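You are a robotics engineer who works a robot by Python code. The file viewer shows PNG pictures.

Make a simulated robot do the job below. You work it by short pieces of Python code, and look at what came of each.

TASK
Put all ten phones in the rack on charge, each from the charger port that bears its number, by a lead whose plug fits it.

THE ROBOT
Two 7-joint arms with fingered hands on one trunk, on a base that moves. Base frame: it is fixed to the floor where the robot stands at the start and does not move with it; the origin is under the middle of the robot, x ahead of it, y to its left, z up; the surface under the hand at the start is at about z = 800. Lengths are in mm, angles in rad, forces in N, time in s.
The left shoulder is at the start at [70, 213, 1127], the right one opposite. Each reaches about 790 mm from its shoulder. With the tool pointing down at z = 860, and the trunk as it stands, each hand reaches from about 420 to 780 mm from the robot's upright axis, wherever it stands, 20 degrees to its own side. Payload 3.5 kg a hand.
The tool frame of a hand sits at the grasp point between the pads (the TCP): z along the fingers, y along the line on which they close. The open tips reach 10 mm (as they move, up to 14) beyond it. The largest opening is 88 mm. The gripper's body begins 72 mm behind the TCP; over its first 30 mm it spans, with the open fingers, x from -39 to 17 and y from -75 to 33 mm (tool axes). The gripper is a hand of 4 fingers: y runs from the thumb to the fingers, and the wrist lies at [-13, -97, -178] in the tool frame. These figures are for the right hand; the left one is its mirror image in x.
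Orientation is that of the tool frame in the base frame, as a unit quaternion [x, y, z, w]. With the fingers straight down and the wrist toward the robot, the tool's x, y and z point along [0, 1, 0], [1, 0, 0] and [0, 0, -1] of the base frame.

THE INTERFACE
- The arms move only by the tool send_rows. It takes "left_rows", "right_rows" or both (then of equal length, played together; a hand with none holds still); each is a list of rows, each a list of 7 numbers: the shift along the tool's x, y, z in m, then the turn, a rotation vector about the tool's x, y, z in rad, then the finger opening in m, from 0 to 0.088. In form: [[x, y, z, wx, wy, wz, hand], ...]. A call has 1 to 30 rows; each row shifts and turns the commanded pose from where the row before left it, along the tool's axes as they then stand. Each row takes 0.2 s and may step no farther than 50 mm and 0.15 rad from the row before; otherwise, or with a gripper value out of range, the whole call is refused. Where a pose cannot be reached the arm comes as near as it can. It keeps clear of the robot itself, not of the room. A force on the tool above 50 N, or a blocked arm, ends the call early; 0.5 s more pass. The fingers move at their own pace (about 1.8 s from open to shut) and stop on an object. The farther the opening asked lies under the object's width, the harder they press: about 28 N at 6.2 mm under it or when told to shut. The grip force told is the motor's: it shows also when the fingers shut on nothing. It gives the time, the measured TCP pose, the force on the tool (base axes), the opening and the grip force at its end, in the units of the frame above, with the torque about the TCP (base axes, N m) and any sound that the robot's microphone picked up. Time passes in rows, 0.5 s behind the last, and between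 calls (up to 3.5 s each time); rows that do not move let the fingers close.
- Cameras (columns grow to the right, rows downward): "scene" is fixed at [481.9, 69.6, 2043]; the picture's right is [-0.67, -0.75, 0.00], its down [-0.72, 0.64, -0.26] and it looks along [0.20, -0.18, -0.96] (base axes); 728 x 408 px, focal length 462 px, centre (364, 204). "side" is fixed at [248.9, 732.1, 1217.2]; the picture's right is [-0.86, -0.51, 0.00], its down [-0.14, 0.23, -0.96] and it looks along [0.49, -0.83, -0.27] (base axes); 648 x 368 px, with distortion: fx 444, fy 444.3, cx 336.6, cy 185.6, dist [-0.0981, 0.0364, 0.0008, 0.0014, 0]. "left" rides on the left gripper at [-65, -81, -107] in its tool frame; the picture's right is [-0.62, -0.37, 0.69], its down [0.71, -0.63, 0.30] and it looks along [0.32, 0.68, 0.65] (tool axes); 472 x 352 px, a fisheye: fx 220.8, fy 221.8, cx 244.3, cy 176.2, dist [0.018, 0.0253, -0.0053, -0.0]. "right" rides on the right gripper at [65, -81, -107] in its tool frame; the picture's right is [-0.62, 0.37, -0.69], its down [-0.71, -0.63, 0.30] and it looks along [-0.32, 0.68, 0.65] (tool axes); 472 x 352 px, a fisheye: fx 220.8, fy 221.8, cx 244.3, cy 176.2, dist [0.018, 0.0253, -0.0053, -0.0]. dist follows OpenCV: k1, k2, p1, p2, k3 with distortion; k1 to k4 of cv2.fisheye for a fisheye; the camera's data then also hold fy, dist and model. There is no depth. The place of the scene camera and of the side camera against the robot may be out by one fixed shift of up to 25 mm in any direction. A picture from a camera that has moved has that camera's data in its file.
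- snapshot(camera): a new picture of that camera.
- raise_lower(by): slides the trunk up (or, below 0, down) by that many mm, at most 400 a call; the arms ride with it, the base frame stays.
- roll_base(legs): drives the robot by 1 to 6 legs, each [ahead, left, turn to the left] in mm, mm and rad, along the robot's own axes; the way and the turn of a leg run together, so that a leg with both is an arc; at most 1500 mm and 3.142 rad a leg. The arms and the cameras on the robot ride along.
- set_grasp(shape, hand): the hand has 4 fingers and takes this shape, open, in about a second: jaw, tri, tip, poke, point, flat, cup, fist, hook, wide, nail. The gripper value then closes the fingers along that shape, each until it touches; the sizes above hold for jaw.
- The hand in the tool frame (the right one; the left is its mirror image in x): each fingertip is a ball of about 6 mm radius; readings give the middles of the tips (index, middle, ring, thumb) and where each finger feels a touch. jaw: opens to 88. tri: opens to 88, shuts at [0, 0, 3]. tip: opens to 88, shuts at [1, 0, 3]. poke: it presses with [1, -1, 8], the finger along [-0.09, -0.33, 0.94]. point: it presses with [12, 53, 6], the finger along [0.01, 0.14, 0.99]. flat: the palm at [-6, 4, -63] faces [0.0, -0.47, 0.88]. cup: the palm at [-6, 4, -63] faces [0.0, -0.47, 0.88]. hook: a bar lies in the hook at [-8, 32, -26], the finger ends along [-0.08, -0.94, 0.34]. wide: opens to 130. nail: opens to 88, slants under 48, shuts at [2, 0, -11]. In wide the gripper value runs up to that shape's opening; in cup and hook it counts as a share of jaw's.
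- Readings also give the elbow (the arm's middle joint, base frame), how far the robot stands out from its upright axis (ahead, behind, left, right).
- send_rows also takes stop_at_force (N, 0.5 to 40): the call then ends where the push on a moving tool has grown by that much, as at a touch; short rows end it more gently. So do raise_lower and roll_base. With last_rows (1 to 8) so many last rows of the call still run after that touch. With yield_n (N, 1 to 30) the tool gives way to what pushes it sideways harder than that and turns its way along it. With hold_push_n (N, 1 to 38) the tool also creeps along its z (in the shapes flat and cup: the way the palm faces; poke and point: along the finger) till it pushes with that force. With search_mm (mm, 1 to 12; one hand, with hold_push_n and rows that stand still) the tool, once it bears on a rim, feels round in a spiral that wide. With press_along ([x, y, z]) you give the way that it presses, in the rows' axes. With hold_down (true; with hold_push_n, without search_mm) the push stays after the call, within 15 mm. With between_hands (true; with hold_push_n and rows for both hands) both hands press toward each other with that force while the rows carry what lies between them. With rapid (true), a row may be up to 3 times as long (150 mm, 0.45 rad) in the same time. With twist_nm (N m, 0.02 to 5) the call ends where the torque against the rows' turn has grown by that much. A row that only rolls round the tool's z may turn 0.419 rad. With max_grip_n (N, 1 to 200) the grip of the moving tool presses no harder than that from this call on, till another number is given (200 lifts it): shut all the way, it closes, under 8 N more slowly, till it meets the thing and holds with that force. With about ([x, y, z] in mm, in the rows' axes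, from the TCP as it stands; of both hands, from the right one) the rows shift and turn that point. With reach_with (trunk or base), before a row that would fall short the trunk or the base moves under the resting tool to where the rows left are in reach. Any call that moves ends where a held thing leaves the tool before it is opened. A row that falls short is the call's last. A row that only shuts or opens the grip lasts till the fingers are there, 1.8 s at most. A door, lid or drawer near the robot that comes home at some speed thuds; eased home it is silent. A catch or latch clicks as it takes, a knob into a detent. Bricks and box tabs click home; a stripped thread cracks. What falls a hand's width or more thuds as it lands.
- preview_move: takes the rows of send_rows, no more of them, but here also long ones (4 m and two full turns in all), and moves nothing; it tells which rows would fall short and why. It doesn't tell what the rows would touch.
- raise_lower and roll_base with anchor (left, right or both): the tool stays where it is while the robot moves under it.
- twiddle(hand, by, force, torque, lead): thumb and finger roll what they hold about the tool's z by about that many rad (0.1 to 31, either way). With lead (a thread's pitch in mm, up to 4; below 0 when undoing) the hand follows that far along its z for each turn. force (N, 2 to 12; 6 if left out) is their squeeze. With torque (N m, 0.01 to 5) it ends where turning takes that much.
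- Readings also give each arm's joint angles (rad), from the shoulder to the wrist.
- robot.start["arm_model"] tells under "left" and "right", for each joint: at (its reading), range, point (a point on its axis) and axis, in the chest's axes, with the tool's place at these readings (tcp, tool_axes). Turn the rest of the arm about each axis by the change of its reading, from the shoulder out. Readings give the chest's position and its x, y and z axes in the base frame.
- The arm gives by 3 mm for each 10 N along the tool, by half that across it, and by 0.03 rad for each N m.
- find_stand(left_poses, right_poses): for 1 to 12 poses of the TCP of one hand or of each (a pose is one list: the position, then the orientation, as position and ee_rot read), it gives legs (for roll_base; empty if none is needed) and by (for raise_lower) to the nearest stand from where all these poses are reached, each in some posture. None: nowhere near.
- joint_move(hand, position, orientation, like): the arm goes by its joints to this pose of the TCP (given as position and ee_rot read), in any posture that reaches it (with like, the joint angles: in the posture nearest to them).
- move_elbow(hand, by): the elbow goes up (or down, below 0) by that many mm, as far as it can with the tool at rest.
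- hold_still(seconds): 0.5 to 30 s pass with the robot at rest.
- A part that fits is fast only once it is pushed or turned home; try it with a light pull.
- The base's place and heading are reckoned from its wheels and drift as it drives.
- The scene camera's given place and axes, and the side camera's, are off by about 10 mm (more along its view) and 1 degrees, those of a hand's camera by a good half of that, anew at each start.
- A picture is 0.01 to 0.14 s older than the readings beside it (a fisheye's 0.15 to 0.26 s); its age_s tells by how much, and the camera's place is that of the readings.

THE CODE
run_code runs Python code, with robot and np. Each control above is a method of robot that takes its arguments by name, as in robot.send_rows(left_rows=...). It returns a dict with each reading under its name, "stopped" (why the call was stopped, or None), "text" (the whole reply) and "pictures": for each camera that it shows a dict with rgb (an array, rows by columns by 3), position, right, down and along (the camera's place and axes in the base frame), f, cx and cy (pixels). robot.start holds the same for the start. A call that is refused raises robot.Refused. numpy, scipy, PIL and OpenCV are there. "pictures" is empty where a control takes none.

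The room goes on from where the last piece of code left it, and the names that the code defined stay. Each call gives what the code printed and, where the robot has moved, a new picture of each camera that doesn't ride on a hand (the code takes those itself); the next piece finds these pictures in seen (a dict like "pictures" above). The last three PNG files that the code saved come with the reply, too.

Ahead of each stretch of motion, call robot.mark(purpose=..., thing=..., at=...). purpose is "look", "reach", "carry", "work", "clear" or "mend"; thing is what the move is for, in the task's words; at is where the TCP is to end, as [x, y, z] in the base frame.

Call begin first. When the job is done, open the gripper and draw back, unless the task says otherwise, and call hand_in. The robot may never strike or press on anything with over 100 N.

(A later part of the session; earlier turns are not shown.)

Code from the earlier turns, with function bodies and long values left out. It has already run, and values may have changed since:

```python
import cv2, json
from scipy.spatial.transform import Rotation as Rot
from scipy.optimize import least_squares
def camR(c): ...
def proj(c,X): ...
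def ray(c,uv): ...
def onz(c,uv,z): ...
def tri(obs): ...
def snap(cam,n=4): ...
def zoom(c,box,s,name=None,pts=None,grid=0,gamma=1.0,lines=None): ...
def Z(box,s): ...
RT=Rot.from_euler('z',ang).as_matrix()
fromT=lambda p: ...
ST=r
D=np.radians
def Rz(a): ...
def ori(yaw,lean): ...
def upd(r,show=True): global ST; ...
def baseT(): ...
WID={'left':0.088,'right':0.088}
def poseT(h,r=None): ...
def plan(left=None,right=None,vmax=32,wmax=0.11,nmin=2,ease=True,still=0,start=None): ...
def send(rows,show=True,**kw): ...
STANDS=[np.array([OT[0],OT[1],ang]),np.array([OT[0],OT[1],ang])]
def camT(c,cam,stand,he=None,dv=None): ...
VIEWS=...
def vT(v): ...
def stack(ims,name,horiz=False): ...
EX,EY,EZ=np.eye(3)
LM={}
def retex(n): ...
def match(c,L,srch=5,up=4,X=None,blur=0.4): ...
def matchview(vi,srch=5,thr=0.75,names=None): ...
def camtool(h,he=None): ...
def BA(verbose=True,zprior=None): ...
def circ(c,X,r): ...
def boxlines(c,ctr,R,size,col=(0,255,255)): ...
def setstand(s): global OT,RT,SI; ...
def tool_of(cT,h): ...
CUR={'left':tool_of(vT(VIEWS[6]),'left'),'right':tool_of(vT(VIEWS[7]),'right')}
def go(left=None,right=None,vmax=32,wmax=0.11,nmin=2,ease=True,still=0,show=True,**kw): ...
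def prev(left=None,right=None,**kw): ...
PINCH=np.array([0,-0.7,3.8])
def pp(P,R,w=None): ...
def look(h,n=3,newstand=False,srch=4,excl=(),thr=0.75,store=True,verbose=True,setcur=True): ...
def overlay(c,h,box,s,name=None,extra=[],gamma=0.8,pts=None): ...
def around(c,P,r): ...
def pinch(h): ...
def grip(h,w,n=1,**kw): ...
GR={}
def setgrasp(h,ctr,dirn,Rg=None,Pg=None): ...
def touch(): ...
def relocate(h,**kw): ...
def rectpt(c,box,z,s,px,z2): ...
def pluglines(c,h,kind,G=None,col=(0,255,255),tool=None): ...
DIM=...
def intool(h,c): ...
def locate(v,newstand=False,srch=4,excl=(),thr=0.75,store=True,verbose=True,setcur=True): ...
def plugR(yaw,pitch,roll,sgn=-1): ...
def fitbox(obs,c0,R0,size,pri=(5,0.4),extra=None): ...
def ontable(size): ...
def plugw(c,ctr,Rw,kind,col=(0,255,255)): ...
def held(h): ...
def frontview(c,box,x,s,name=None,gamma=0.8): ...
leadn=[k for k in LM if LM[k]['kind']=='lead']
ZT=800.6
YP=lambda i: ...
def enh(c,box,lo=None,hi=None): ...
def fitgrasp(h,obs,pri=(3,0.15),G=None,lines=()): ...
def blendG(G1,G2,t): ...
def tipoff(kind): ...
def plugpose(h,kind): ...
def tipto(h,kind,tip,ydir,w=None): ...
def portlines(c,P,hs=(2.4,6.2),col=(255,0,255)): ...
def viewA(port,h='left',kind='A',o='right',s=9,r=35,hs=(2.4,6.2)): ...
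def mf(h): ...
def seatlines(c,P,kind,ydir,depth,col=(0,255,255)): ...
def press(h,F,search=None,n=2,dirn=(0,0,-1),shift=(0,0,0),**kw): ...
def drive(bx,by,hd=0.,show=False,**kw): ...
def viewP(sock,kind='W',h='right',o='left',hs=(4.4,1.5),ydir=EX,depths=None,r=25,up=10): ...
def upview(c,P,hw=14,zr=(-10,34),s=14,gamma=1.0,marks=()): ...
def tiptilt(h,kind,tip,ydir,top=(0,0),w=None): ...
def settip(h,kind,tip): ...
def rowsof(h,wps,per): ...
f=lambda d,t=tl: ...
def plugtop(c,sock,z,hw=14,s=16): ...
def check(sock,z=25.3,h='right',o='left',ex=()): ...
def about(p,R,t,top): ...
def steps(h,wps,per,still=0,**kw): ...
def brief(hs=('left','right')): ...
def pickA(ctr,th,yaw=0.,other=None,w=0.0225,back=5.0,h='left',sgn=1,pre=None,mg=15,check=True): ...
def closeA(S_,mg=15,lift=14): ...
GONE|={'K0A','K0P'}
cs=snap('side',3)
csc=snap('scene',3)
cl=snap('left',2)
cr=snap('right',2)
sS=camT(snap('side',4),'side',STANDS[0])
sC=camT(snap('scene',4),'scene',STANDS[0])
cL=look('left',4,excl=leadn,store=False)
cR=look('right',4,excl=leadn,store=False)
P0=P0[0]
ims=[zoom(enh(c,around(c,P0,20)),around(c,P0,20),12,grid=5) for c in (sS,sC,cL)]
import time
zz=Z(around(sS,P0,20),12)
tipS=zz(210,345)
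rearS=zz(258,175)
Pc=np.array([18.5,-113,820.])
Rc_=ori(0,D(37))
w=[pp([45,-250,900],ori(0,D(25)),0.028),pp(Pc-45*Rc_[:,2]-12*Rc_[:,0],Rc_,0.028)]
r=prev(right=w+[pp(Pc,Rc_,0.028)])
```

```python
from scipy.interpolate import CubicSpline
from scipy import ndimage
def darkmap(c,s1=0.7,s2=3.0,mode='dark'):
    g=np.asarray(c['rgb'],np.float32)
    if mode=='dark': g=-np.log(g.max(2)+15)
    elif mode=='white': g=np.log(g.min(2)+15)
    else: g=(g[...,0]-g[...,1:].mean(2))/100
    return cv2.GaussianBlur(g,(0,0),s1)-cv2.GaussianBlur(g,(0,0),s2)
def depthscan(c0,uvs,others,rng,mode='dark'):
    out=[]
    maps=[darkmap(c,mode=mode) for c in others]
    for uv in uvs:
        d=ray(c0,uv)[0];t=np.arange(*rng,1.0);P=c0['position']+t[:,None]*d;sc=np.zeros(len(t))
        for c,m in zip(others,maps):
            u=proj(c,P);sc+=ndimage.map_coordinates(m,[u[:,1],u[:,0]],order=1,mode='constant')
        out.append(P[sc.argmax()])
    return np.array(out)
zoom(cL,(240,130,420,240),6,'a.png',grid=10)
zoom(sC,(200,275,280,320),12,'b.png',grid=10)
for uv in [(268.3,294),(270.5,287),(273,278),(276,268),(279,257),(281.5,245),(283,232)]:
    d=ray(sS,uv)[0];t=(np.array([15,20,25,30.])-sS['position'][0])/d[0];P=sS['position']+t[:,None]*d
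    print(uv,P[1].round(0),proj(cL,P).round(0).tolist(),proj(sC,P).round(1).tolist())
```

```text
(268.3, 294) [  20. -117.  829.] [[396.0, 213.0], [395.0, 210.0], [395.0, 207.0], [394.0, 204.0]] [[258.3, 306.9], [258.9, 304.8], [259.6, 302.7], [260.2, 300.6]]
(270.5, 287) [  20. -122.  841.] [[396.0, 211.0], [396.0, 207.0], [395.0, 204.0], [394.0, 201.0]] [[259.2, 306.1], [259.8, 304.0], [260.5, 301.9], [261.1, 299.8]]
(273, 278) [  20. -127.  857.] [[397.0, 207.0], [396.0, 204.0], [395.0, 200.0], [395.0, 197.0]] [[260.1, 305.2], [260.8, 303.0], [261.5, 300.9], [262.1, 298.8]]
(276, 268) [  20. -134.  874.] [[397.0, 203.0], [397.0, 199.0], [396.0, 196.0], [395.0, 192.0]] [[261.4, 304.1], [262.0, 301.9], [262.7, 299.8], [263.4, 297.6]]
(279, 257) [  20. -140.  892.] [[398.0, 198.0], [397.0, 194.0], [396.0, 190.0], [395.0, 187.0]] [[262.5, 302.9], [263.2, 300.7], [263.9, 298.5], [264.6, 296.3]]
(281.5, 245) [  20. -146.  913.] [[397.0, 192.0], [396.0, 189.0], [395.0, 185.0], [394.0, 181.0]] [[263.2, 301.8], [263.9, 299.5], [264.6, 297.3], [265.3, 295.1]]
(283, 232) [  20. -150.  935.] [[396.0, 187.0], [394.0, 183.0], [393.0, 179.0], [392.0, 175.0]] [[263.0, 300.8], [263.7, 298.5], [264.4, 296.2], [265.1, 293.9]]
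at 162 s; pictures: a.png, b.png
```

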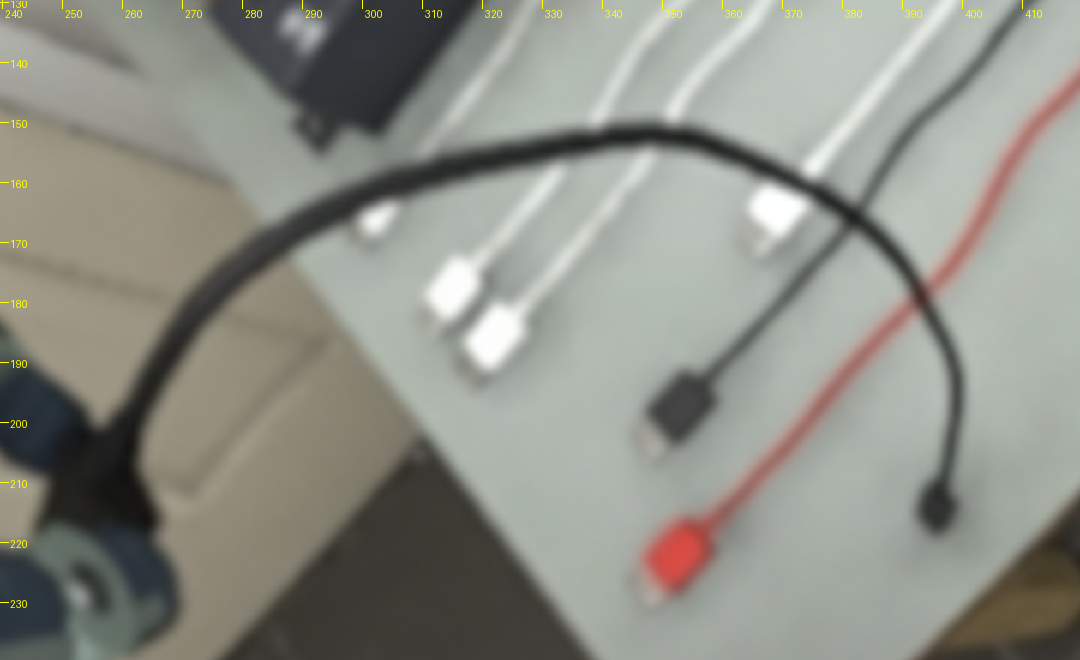

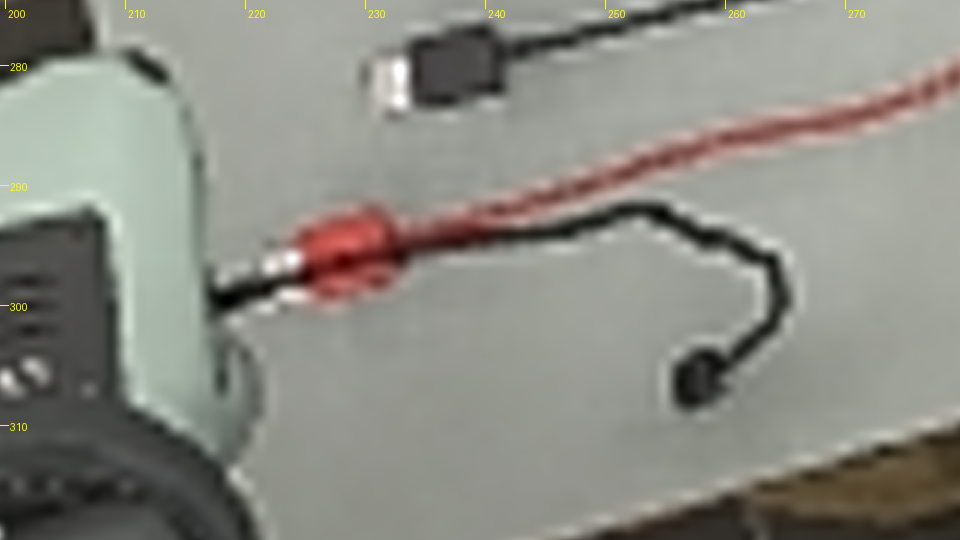

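```python
Pc=np.array([18.8,-114,819.5]);Rc_=ori(0,D(45))
w=[pp([45,-260,885],ori(0,D(30)),0.026),pp(Pc-26*Rc_[:,2]-10*Rc_[:,0],Rc_,0.026)]
r=prev(right=w+[pp(Pc,Rc_,0.026)])
if 'every row' in r['text']:
    robot.mark(purpose='reach',thing='small plug of the black lead',at=fromT(pp(Pc,Rc_)[0]).tolist())
    go(right=w,vmax=30,wmax=0.1)
    cR=look('right',5,excl=leadn,store=False);cL=look('left',4,excl=leadn,store=False);sS=camT(snap('side',4),'side',STANDS[0])
    P0=np.array([18.5,-111.3,814.4])
    stack([zoom(enh(cR,around(cR,P0,30)),around(cR,P0,30),10,grid=5),zoom(enh(sS,around(sS,P0,25)),around(sS,P0,25),12,grid=5)],'a.png',True)
    stack([zoom(cL,(0,0,472,352),1.6,grid=50),zoom(cR,(0,0,472,352),1.6,grid=50)],'c.png',True)
```

```text
11 ['every row is in reach']
t 164.8 stopped: None []
  right T [  16.5 -143.6  833.6] F [-0.9  0.3  0.1] w 26.0 g 0.0 q [ 1.78  0.16  0.74  2.   -0.02  0.81  0.03] 
right n 22 inl 19 med 0.18 dv [3.15 1.   1.5 ] [ 2.37 -0.84  1.43] sd [0.51 0.51 0.49] n1 n3 n4 n7 n8 n9 n10 lab0 lab2 lab3 lab4 lab5 lab6 lab8 lab9 txt0 txt1 txt2 txt3
  pinch at [  19.91 -138.61  830.65] was [  18.8  -139.46  830.81] dR [-1.49 -2.57  0.88]
left n 29 inl 28 med 0.15 dv [ 2.71  0.   -1.19] [ 1.38 -0.05  0.75] sd [0.64 0.62 0.56] n1 n2 n3 n4 n5 n6 n7 n8 n9 n10 nut0 ring top1 top3 top5 top7 top8 lab2 lab3 lab4 lab5 lab6 lab8 lab1 txt0 txt1 txt2 txt3
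  pinch at [  24.95  -78.68 1099.9 ] was [  25.04  -79.17 1100.01] dR [ 0.19 -0.29  0.36]
at 165 s; pictures: scene, side, a.png, c.png
```

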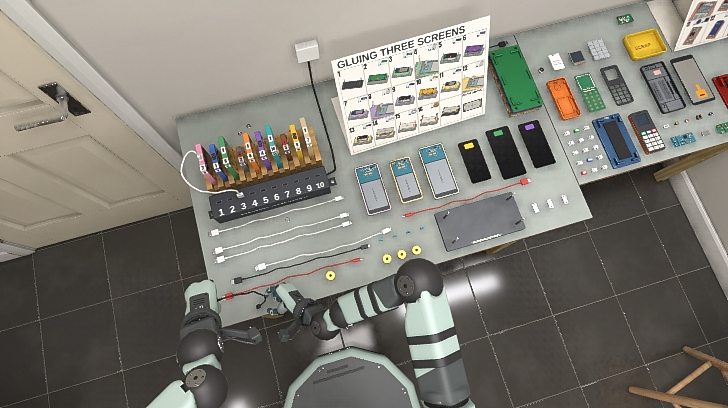

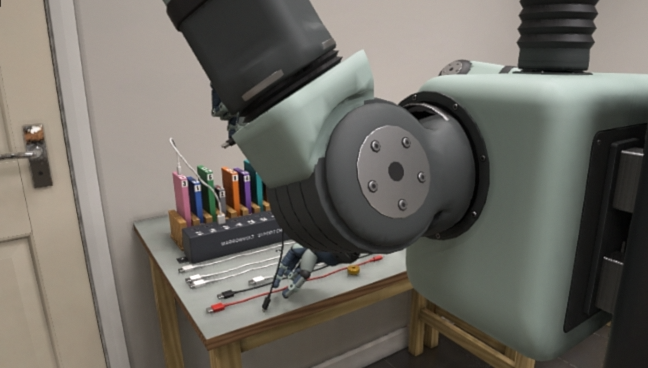

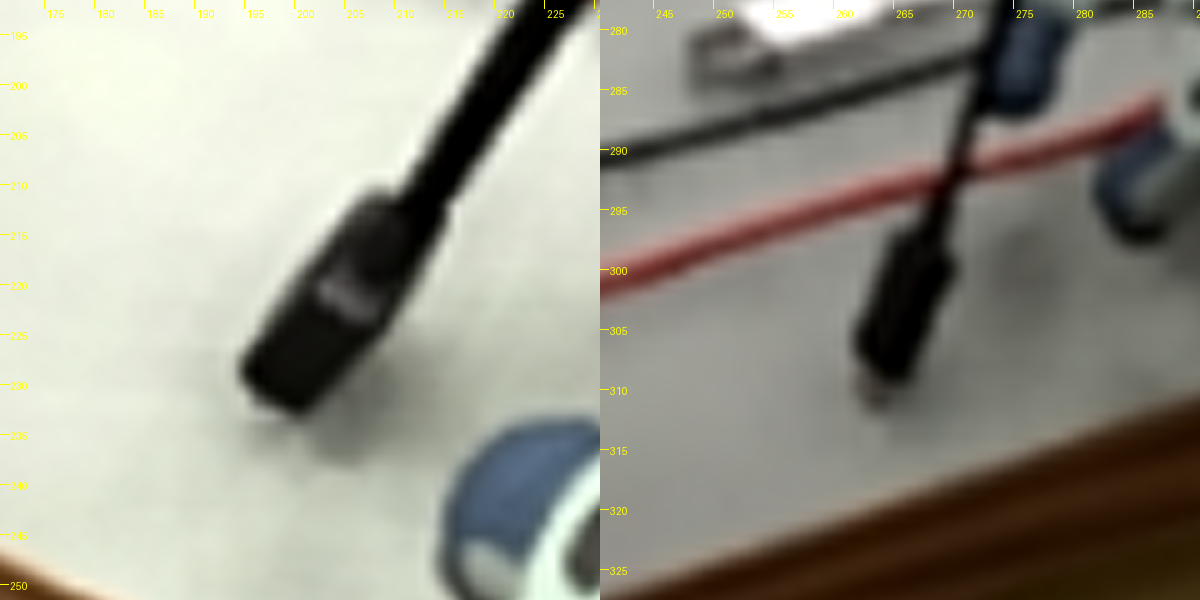

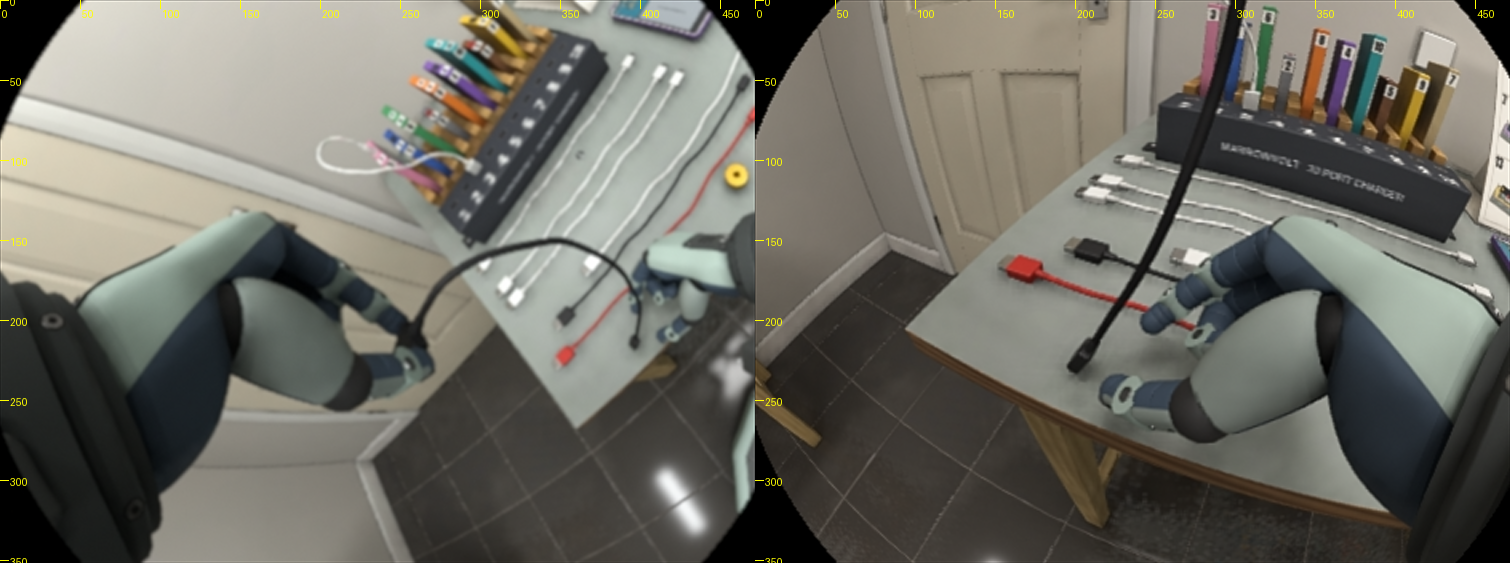

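```python
from scipy.special import ndtr
def _faces(c,ctr,R,size,U,sig):
    s=np.array(size)/2;out=[]
    for ax in range(3):
        a,b=[(1,2),(2,0),(0,1)][ax]
        sg=1. if (c['position']-ctr)@R[:,ax]>0 else -1.
        fc=ctr+sg*s[ax]*R[:,ax]
        if (c['position']-fc)@R[:,ax]*sg<=0: out.append(np.zeros(len(U)));continue
        q=proj(c,[fc+i*s[a]*R[:,a]+j*s[b]*R[:,b] for i,j in((1,1),(-1,1),(-1,-1),(1,-1))])
        e=np.roll(q,-1,0)-q;n=np.c_[-e[:,1],e[:,0]];n/=np.linalg.norm(n,axis=1)[:,None]+1e-9
        n*=np.sign(((q.mean(0)-q)*n).sum(1))[:,None]
        d=ndtr(((U[:,None,:]-q[None])*n[None]).sum(2)/sig)
        out.append(np.clip(d[:,0]+d[:,2]-1,0,1)*np.clip(d[:,1]+d[:,3]-1,0,1))
    return out
def _cyl(c,a,b,r,U,sig):
    q=proj(c,[a,b]);t=q[1]-q[0];L=np.linalg.norm(t)+1e-9;t/=L;n=np.array([-t[1],t[0]]);v=a-c['position']
    w=np.cross(b-a,v);w/=np.linalg.norm(w);r0=abs((proj(c,a+r*w)[0]-q[0])@n);r1=abs((proj(c,b+r*w)[0]-q[1])@n)
    s=(U-q[0])@t;d=(U-q[0])@n;rr=r0+(r1-r0)*np.clip(s/L,0,1);ca=abs((b-a)@v)/np.linalg.norm(b-a)/np.linalg.norm(v)
    ext=0.6*ca*r0
    return (ndtr((rr-d)/sig)+ndtr((rr+d)/sig)-1)*ndtr((s+ext)/sig)*ndtr((L+0.6*ca*r1-s)/sig)
CR=1.7
def basis(c,ctr,R,kind,U,sig,cab=(0,0),dim=None,cl=22):
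    b,s=dim or DIM[kind];z=R[:,2];rear=ctr-z*b[2]/2
    if kind=='R':
        body=[_cyl(c,rear,ctr+z*b[2]/2,b[0]/2,U,sig)];sh=_cyl(c,ctr+z*b[2]/2,ctr+z*(b[2]/2+s[2]),s[0]/2,U,sig)
    else:
        body=_faces(c,ctr,R,b,U,sig);sh=np.clip(sum(_faces(c,ctr+z*(b[2]+s[2])/2,R,s,U,sig)),0,1)
    cb=_cyl(c,rear,rear+cl*(-z+cab[0]*R[:,0]+cab[1]*R[:,1]),CR,U,sig);B=np.clip(sum(body),0,1)
    if (c['position']-rear)@z<0: body=[x*(1-cb) for x in body];sh=sh*(1-B)
    elif (c['position']-(ctr+z*b[2]/2))@z>0: cb=cb*(1-B);body=[x*(1-sh) for x in body]
    else: cb=cb*(1-B);sh=sh*(1-B)
    return body+[sh,cb]
def silfit(cams,ctr,R,kind,pri=(4,4,4,.3,.3,.5),marg=3.0,masks=None,sig0=1.6,show=True,fitdim=False,dvs=True,extra=None,name='b.png',cl=22):
    "cams: list of (cam,weight)"
    q=np.zeros(8+3+2*len(cams));dim0=DIM[kind]
    def un(q):
        d=(tuple(np.array(dim0[0])+q[8:11]),dim0[1]);return ctr+R@q[:3],R@Rot.from_rotvec(q[3:6]).as_matrix(),q[6:8],d
    for stage,(sg,mg) in enumerate([(sig0,marg+3),(0.9,marg+1),(0.0,marg)]):
        c_,R_,cab,dm=un(q);data=[]
        for i,(c,wt) in enumerate(cams):
            box=around(c,c_,45);x0,y0=max(box[0],0),max(box[1],0);x1,y1=min(box[2],c['rgb'].shape[1]),min(box[3],c['rgb'].shape[0])
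            UU,VV=np.meshgrid(np.arange(x0,x1),np.arange(y0,y1));U=np.c_[UU.ravel(),VV.ravel()].astype(float)
            m=(sum(basis(c,c_,R_,kind,U,0.5,cab,dm,cl*0.6))>0.3).reshape(UU.shape);m=ndimage.distance_transform_edt(~m)<=mg
            if masks and masks[i] is not None: m&=~masks[i][y0:y1,x0:x1]
            im=np.asarray(c['rgb'],np.float32);im=cv2.GaussianBlur(im,(0,0),sg) if sg else im
            data.append((c,wt,U[m.ravel()],im[y0:y1,x0:x1][m],np.hypot(sg,0.7)))
        def f(q,ret=False):
            c_,R_,cab,dm=un(q);rs=[];outs=[]
            for i,(c,wt,U,I,sig) in enumerate(data):
                if len(U)<10: outs.append(None);continue
                A=basis(c,c_,R_,kind,U+q[11+2*i:13+2*i],sig,cab,dm,cl);bg=1-np.clip(sum(A),0,1);du=(U-U.mean(0))/20
                M=np.array(A+[bg,bg*du[:,0],bg*du[:,1]]).T;nb=len(A)-2
                Rg=np.zeros((nb+1,M.shape[1]))
                for k in range(nb): Rg[k,:nb]=-0.7/nb;Rg[k,k]+=0.7
                Rg[nb,nb]=0.3;Rg[nb,nb+2]=-0.3
                co=np.linalg.solve(M.T@M+Rg.T@Rg+1e-4*np.eye(M.shape[1]),M.T@I);E=(M@co-I);e=E.ravel()/14
                rs.append(wt*np.sign(e)*np.sqrt(np.log1p(e*e))*0.5);outs.append((U,I,M@co))
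            if ret: return outs
            return np.concatenate(rs+[q[:6]/np.array(pri),q[6:8]/0.12,q[8:11]/(0.5 if fitdim else 0.02),q[11:]/(0.12 if dvs is True else dvs)]+([extra(c_,R_)] if extra else []))
        s=least_squares(f,q,x_scale=[1,1,1,.1,.1,.1,.1,.1,1,1,1]+[.3]*(2*len(cams)),diff_step=None,max_nfev=25);q=s.x
    c_,R_,cab,dm=un(q);sd=np.sqrt(np.diag(np.linalg.inv(s.jac.T@s.jac)))
    print('ctr',c_,'axis',R_[:,2],'width dir',R_[:,1],'\n q',q[:3],np.degrees(q[3:6]),'sd',sd[:3],np.degrees(sd[3:6]),'dim',np.array(dm[0]),'px',q[11:],'cost',round(s.cost,1))
    if show:
        ims=[]
        for (c,wt),o in zip(cams,f(q,True)):
            ext=np.abs(proj(c,[c_+R_[:,2]*22,c_-R_[:,2]*22,c_+R_[:,1]*12])-proj(c,c_)).max();r=int(max(ext+3,9));b=around(c,c_,r);sc=190/r
            cm=dict(c);im=np.array(c['rgb'],np.float32)
            if o is not None: im[o[0][:,1].astype(int),o[0][:,0].astype(int)]=o[2]
            cm['rgb']=im;a=np.asarray(c['rgb'],np.float32)[max(b[1],0):b[3],max(b[0],0):b[2]];l,h=np.percentile(a,[1,99.7])
            ims.append(stack([zoom(enh(c,b,l,h),b,sc,lines=plugw(c,c_,R_,kind)),zoom(enh(cm,b,l,h),b,sc)],None))
        stack(ims,name,True)
    return c_,R_
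z=np.array([0,np.sin(D(25)),-np.cos(D(25))]);R0=np.array([np.cross(EX,z),EX,z]).T
sC=camT(snap('scene',4),'scene',STANDS[0])
t0=time.time();cP,RP=silfit([(cR,1),(sS,0.7),(cL,0.7)],np.array([18.5,-111.3,814.4]),R0,'K',fitdim=True);print(time.time()-t0)
```

```text
ctr [  19.78 -112.43  812.84] axis [ 0.03  0.42 -0.91] width dir [ 1.   -0.06  0.  ] 
 q [-1.68  1.28  0.94] [-1.51 -0.29  2.83] sd [0.12 0.24 0.41] [1.   0.44 0.81] dim [ 7.14 10.25 19.26] px [-0.07 -0.02  0.28  0.09 -0.18 -0.09] cost 120.9
4.346286058425903
at 165 s; pictures: b.png
```

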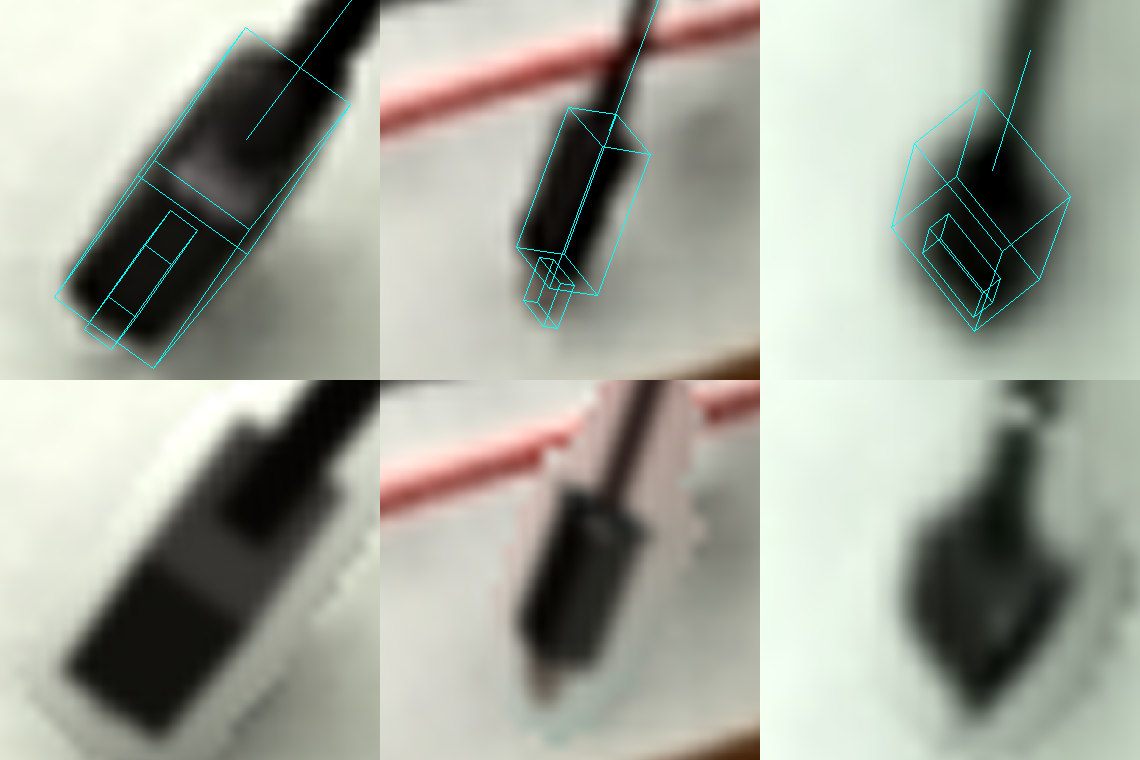

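```python
DIM['K']=((7,10.3,19.3),(2,6.9,6))
cP,RP=silfit([(cR,1),(sS,0.7),(cL,0.7)],cP+[0,0,1.5],RP,'K',extra=lambda c,R:[((c+R[:,2]*tipoff('K'))[2]-801.0)/0.15])
print('tip',cP+RP[:,2]*tipoff('K'))
def catchpose(c,R,kind,th,back=None,h='right'):
    "tool pose that pinches the plug across its width, th = angle as for a lying plug (90 = along it)"
    back=DIM[kind][0][2]/2-4.5 if back is None else back
    a=D(90)-th;sg=1 if h=='right' else -1
    Rt=R@Rot.from_euler('y',sg*a).as_matrix();return c-R[:,2]*back,Rt
Pg,Rt=catchpose(cP,RP,'K',D(70));print(Pg,Rt,Rot.from_matrix(Rt@CUR['right'][1].T).as_rotvec()*57.3)
print(ST['right_fingertips'])
```

```text
ctr [  18.7  -113.13  814.99] axis [ 0.04  0.43 -0.9 ] width dir [ 1.   -0.04  0.03] 
 q [-0.42 -1.04 -0.92] [-0.86  1.   -1.68] sd [0.09 0.15 0.16] [0.7  0.34 0.62] dim [ 7.  10.3 19.3] px [-0.11 -0.09  0.35  0.06 -0.12 -0.08] cost 126.9
tip [  19.36 -106.37  800.9 ]
[  18.49 -115.36  819.63] [[ 0.    1.    0.05]
 [ 0.7  -0.04  0.71]
 [ 0.72  0.03 -0.7 ]] [ 0.76 -1.54 -2.09]
[[0.4, 18.7, 3.2], [-7.1, -3.3, -39.2], [-21.0, -5.8, -47.4], [-0.5, -19.4, 2.4]]
at 165 s; pictures: b.png
```

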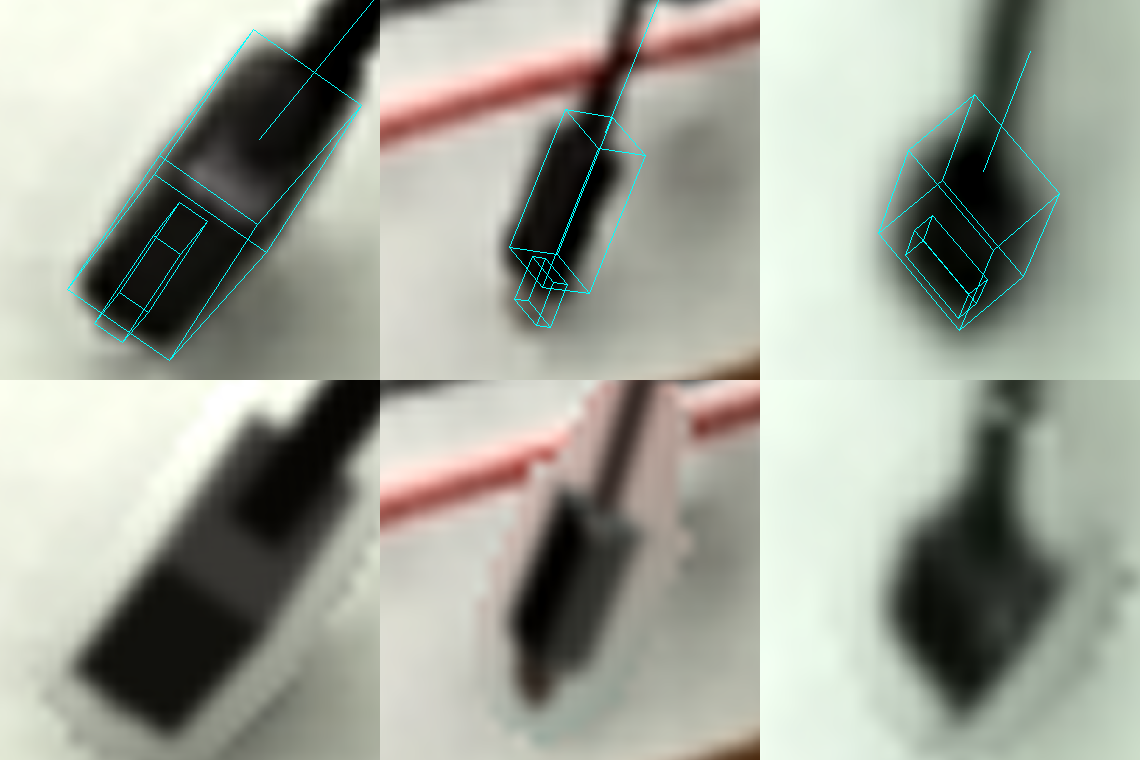

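```python
go(right=[pp(Pg-9*Rt[:,2]-2*Rt[:,0],Rt,0.023),pp(Pg,Rt,0.022)],vmax=10,wmax=0.05,ease=False)
cR=look('right',5,excl=leadn,store=False);sS=camT(snap('side',4),'side',STANDS[0]);cL=look('left',4,excl=leadn,store=False,verbose=False)
p,R=CUR['right']
b=around(cR,Pg,28);b2=around(sS,Pg,22)
stack([zoom(enh(cR,b),b,10,grid=10),overlay(enh(cR,b),'right',b,10,extra=plugw(cR,cP,RP,'K'),pts=proj(cR,[pinch('right')])),overlay(enh(sS,b2),'right',b2,12,extra=plugw(sS,cP,RP,'K'))],'a.png',True)
print(pinch('right')-Pg)
```

```text
t 165.9 stopped: None []
  right T [  13.8 -119.8  823.2] F [ 0.4  0.2 -0.1] w 21.5 g 0.1 q [1.72 0.08 0.77 1.94 0.02 0.9  0.07] 
right n 20 inl 19 med 0.3 dv [ 1.52  0.59 -0.74] [-0.02 -1.51  1.04] sd [0.54 0.53 0.5 ] n2 n3 n5 n6 n7 n8 n9 n10 ring lab0 lab2 lab5 lab6 lab8 lab9 lab1 txt1 txt2 txt3
  pinch at [  15.78 -115.64  820.12] was [  13.26 -117.11  820.53] dR [2.23 2.45 0.91]
[-2.71 -0.28  0.49]
at 166 s; pictures: scene, side, a.png
```

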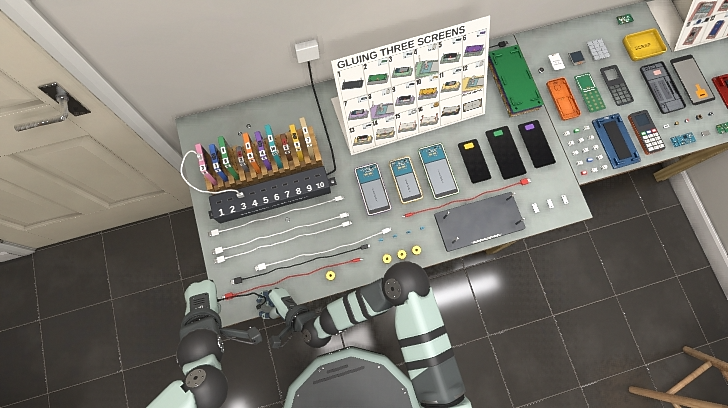

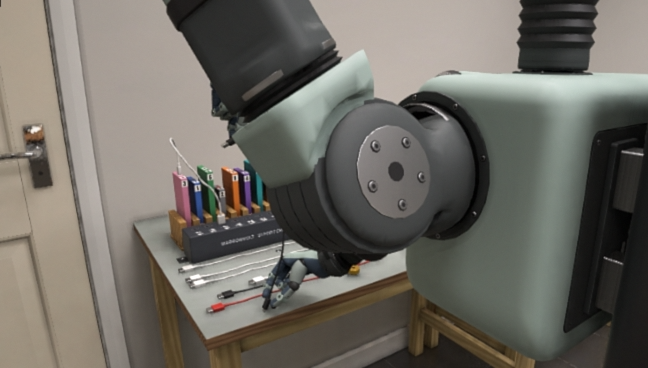

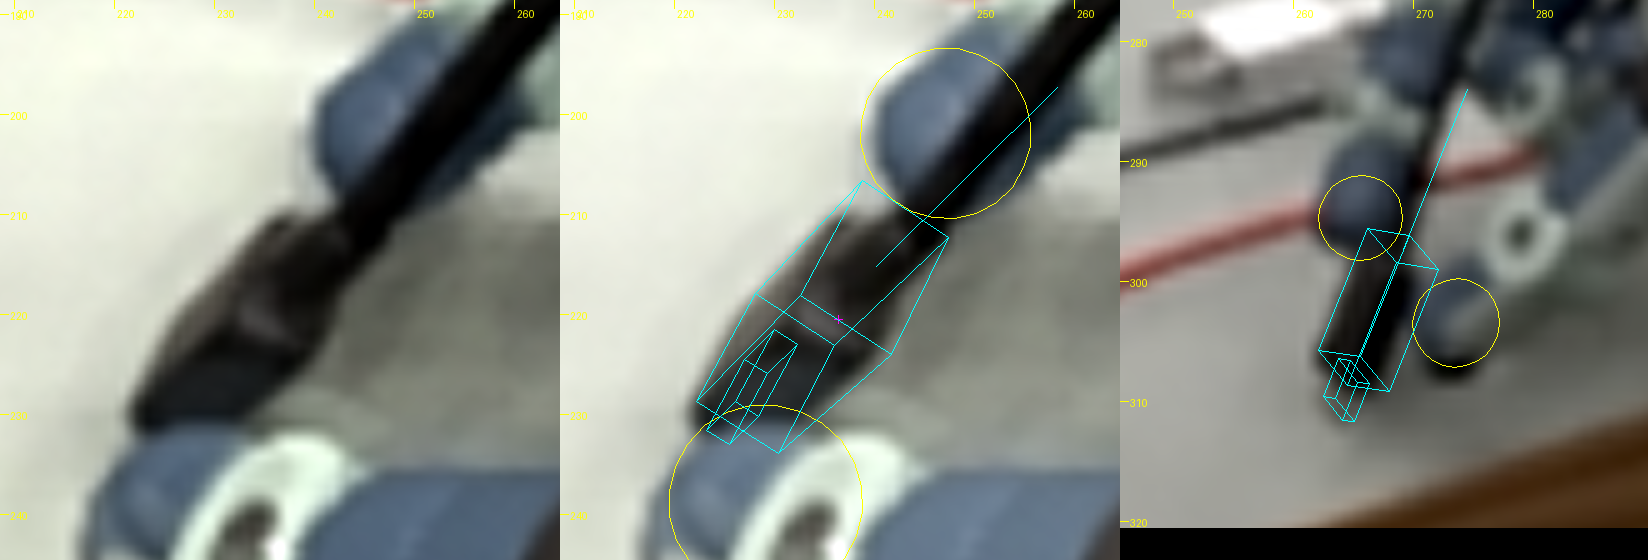

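```python
def go(left=None,right=None,vmax=32,wmax=0.11,nmin=2,ease=True,still=0,show=True,**kw):
    st={h:(*CUR[h],WID[h]) for h in CUR}
    rows,trj=plan(left,right,vmax,wmax,nmin,ease,still,start=st);b={h:poseT(h) for h in CUR};r=send(rows,False,**kw)
    for h,w in(('left',left),('right',right)):
        if w is None: continue
        p,R=poseT(h);pe=st[h][0]+p-b[h][0];Re=R@b[h][1].T@st[h][1];dev=pe-np.asarray(w[-1][0])
        if r['stopped'] or np.linalg.norm(dev)>6 or 'hold_push_n' in kw:
            CUR[h]=(pe,Re if Rot.from_matrix(Re.T@w[-1][1]).magnitude()>0.015 else w[-1][1]);print('  pose from readings',h,dev)
        else: CUR[h]=(np.array(w[-1][0],float),w[-1][1])
    if show: brief([h for h,w in(('left',left),('right',right)) if w is not None])
    return r
def locate(v,newstand=False,srch=4,excl=(),thr=0.75,store=True,verbose=True,setcur=True):
    h=v['cam'];c=v['c'];ct=camtool(h);c0=camT(c,h,STANDS[v['s']]);A=Rz(STANDS[v['s']][2])
    pc=CUR[h][0]+CUR[h][1]@ct['position'];Rc=CUR[h][1]@camR(ct)
    m0=np.r_[A@(pc-c0['position']),A@Rot.from_matrix(Rc@camR(c0).T).as_rotvec()]
    if np.linalg.norm(m0[:3])>8 or np.linalg.norm(m0[3:])>0.025: print('dead reckoning far from reading',m0);m0[:]=0
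    m0=m0*[.85,.85,.8,.5,.5,.5]
    v['dv']=m0.copy();M={}
    for it in range(2):
        cT=vT(v);M={}
        for k,L in LM.items():
            if k in excl or k in GONE: continue
            m=match(cT,L,srch if it==0 else 2.5)
            if m and m[1]>thr: M[k]=m
        if not M: 
            if verbose: print('no landmarks')
            break
        Xs=np.array([LM[k]['X'] for k in M]);uv=np.array([m[0] for m in M.values()]);sg=np.array([{'lead':0.9,'phone':0.5}.get(LM[k]['kind'],0.25)*(1+5*max(0,0.92-M[k][1])) for k in M])
        def f(dv,a=2):
            e=(proj(camT(c,h,STANDS[v['s']],dv=dv),Xs)-uv)/sg[:,None];n=np.linalg.norm(e,axis=1,keepdims=True)+1e-9
            return np.r_[(e*np.sqrt(a*a*np.log1p(n**2/a/a))/n).ravel(),(dv-m0)/([12,12,0.9,.0018,.0018,.012] if newstand else [1.,1.,0.8,.0018,.0018,.002])]
        d=least_squares(f,v['dv'],x_scale=[1,1,1,.003,.003,.003],args=(8,)).x
        s=least_squares(f,d,x_scale=[1,1,1,.003,.003,.003]);v['dv']=s.x
    cT=vT(v)
    if M:
        e=np.linalg.norm(proj(cT,Xs)-uv,axis=1);sd=np.sqrt(np.diag(np.linalg.inv(s.jac.T@s.jac)))
        if verbose: print(h,'n',len(M),'inl',(e<0.7).sum(),'med',np.median(e).round(2),'dv',v['dv'][:3]@RT,v['dv'][3:]*1000,'sd',sd[:3])
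        v['M']={k:M[k] for k,x in zip(M,e) if x<1.5}
    if newstand and M:
        st=STANDS[v['s']];da=v['dv'][5];a=st[2]-da
        pw=Rz(st[2])@c0['position']+[st[0],st[1],0];o=pw-Rz(a)@cT['position'];STANDS[v['s']]=np.array([o[0],o[1],a]);v['dv'][[0,1,5]]=0;setstand(v['s']);cT=vT(v)
        if verbose: print('baseT',baseT())
    if store:
        VIEWS.append(v)
        for k,m in v.get('M',{}).items():
            if LM[k]['kind']!='lead': LM[k]['obs'][len(VIEWS)-1]=m
    if setcur:
        p,R=tool_of(cT,h)
        if verbose: print('  pinch at',p+R@PINCH,'was',CUR[h][0]+CUR[h][1]@PINCH,'dR',Rot.from_matrix(R@CUR[h][1].T).as_rotvec()*1000)
        CUR[h]=(p,R)
    cT['v']=v;return cT
def fmask(c,h,r=7.0,which=(0,3)):
    "mask of the finger tips (and the finger behind them) of hand h in camera c"
    m=np.zeros(c['rgb'].shape[:2],np.uint8);p,R=CUR[h];tp=ST[h+'_fingertips']
    for i in which:
        dirn=np.array([0,0.45,-0.9]) if i==0 else np.array([0,-0.55,-0.83])
        for s in np.arange(0,20,2.): cv2.fillConvexPoly(m,np.round(np.array(circ(c,p+R@(np.array(tp[i])+s*dirn),r+s*0.1))).astype(np.int32),1)
    return m>0
CUR['right']=pp(Pg,Rt)[:2]
cR=look('right',5,excl=leadn,store=False)
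c2,R2=silfit([(cR,1),(sS,0.5),(cL,0.5)],cP,RP,'K',pri=(.6,.6,.6,.03,.03,.05),masks=[fmask(cR,'right'),fmask(sS,'right',which=(0,3)),fmask(cL,'right')],extra=lambda c,R:[((c+R[:,2]*tipoff('K'))[2]-801.0)/0.15])
p,R=CUR['right'];print('pinch in plug frame',R2.T@(pinch('right')-c2))
```

```text
right n 20 inl 19 med 0.26 dv [ 2.67  1.15 -1.11] [-0.66 -1.57 -1.05] sd [0.54 0.53 0.5 ]
  pinch at [  17.03 -115.31  819.76] was [  18.49 -115.36  819.63] dR [ 1.69  2.11 -1.18]
ctr [  17.65 -112.4   814.98] axis [ 0.05  0.43 -0.9 ] width dir [ 1.   -0.06  0.03] 
 q [ 0.64 -1.07  0.28] [-0.43  0.12  1.41] sd [0.1  0.22 0.16] [1.18 0.4  0.72] dim [ 6.99 10.3  19.3 ] px [ 0.01 -0.06  0.06  0.    0.    0.  ] cost 52.6
pinch in plug frame [-0.56 -0.33 -5.59]
at 166 s; pictures: b.png
```

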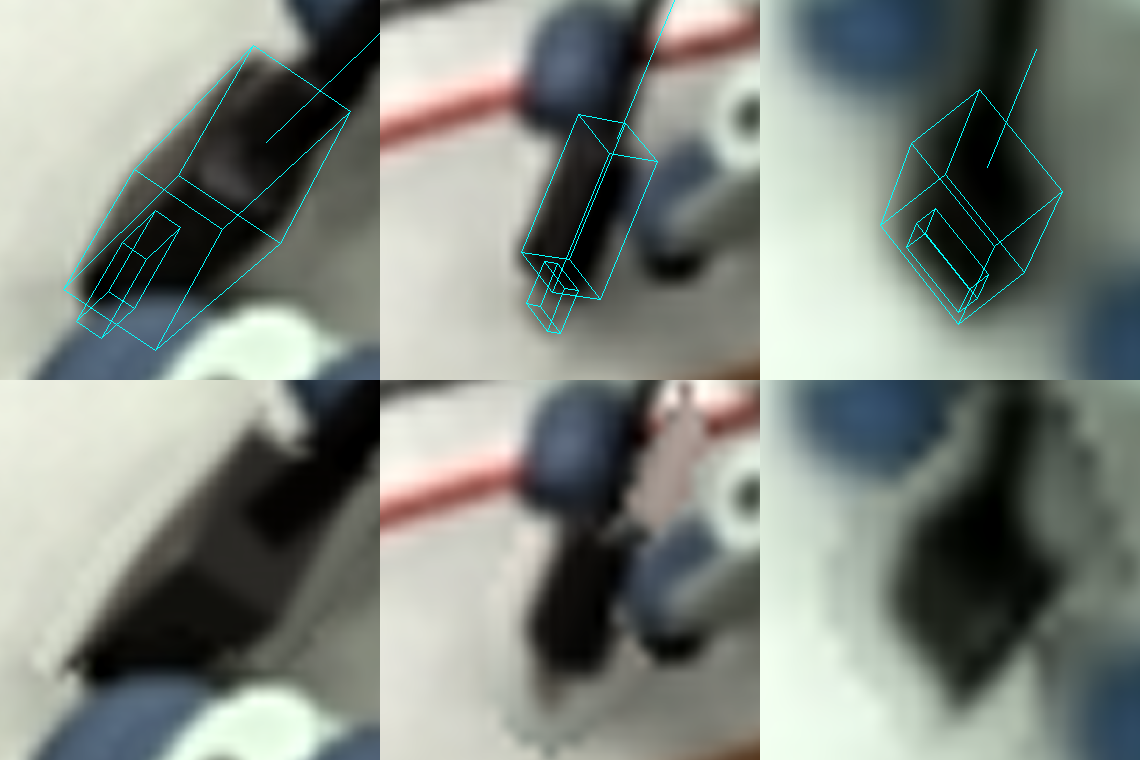

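```python
p,R=CUR['right'];d=R2@np.array([0.5,0.3,0.7]);s=R.T@d/1000
r=robot.send_rows(right_rows=[[*map(float,s),0,0,0,0.022],[0,0,0,0,0,0,0.],[0,0,0,0,0,0,0.],[0,0,0,0,0,0,0.]],max_grip_n=14);WID['right']=0.;upd(r,False);brief(['right'])
CUR['right']=(p+d,R);p,R=CUR['right'];GR['right']=(R.T@(c2-p),R.T@R2)
cR=look('right',5,excl=leadn,store=False);sS=camT(snap('side',4),'side',STANDS[0])
b=around(cR,Pg,28);b2=around(sS,Pg,22)
stack([zoom(enh(cR,b),b,10,grid=10),overlay(enh(cR,b),'right',b,10,extra=pluglines(cR,'right','K'),pts=proj(cR,[pinch('right')])),overlay(enh(sS,b2),'right',b2,12,extra=pluglines(sS,'right','K'))],'a.png',True)
```

```text
t 168.1 stopped: None []
  right T [  13.9 -120.3  823.3] F [-0.   0.   0.2] w 8.3 g 14.2 q [1.72 0.08 0.77 1.94 0.02 0.9  0.07]  [[4.4, 5.1, 2.6], -, -, [-1.7, -3.9, 2.1]]
right n 20 inl 19 med 0.24 dv [ 2.36  1.17 -0.83] [-0.7  -1.15 -1.52] sd [0.53 0.53 0.5 ]
  pinch at [  16.81 -115.57  820.02] was [  17.38 -114.58  819.35] dR [-0.36  0.15 -0.56]
at 168 s; pictures: scene, side, a.png
```

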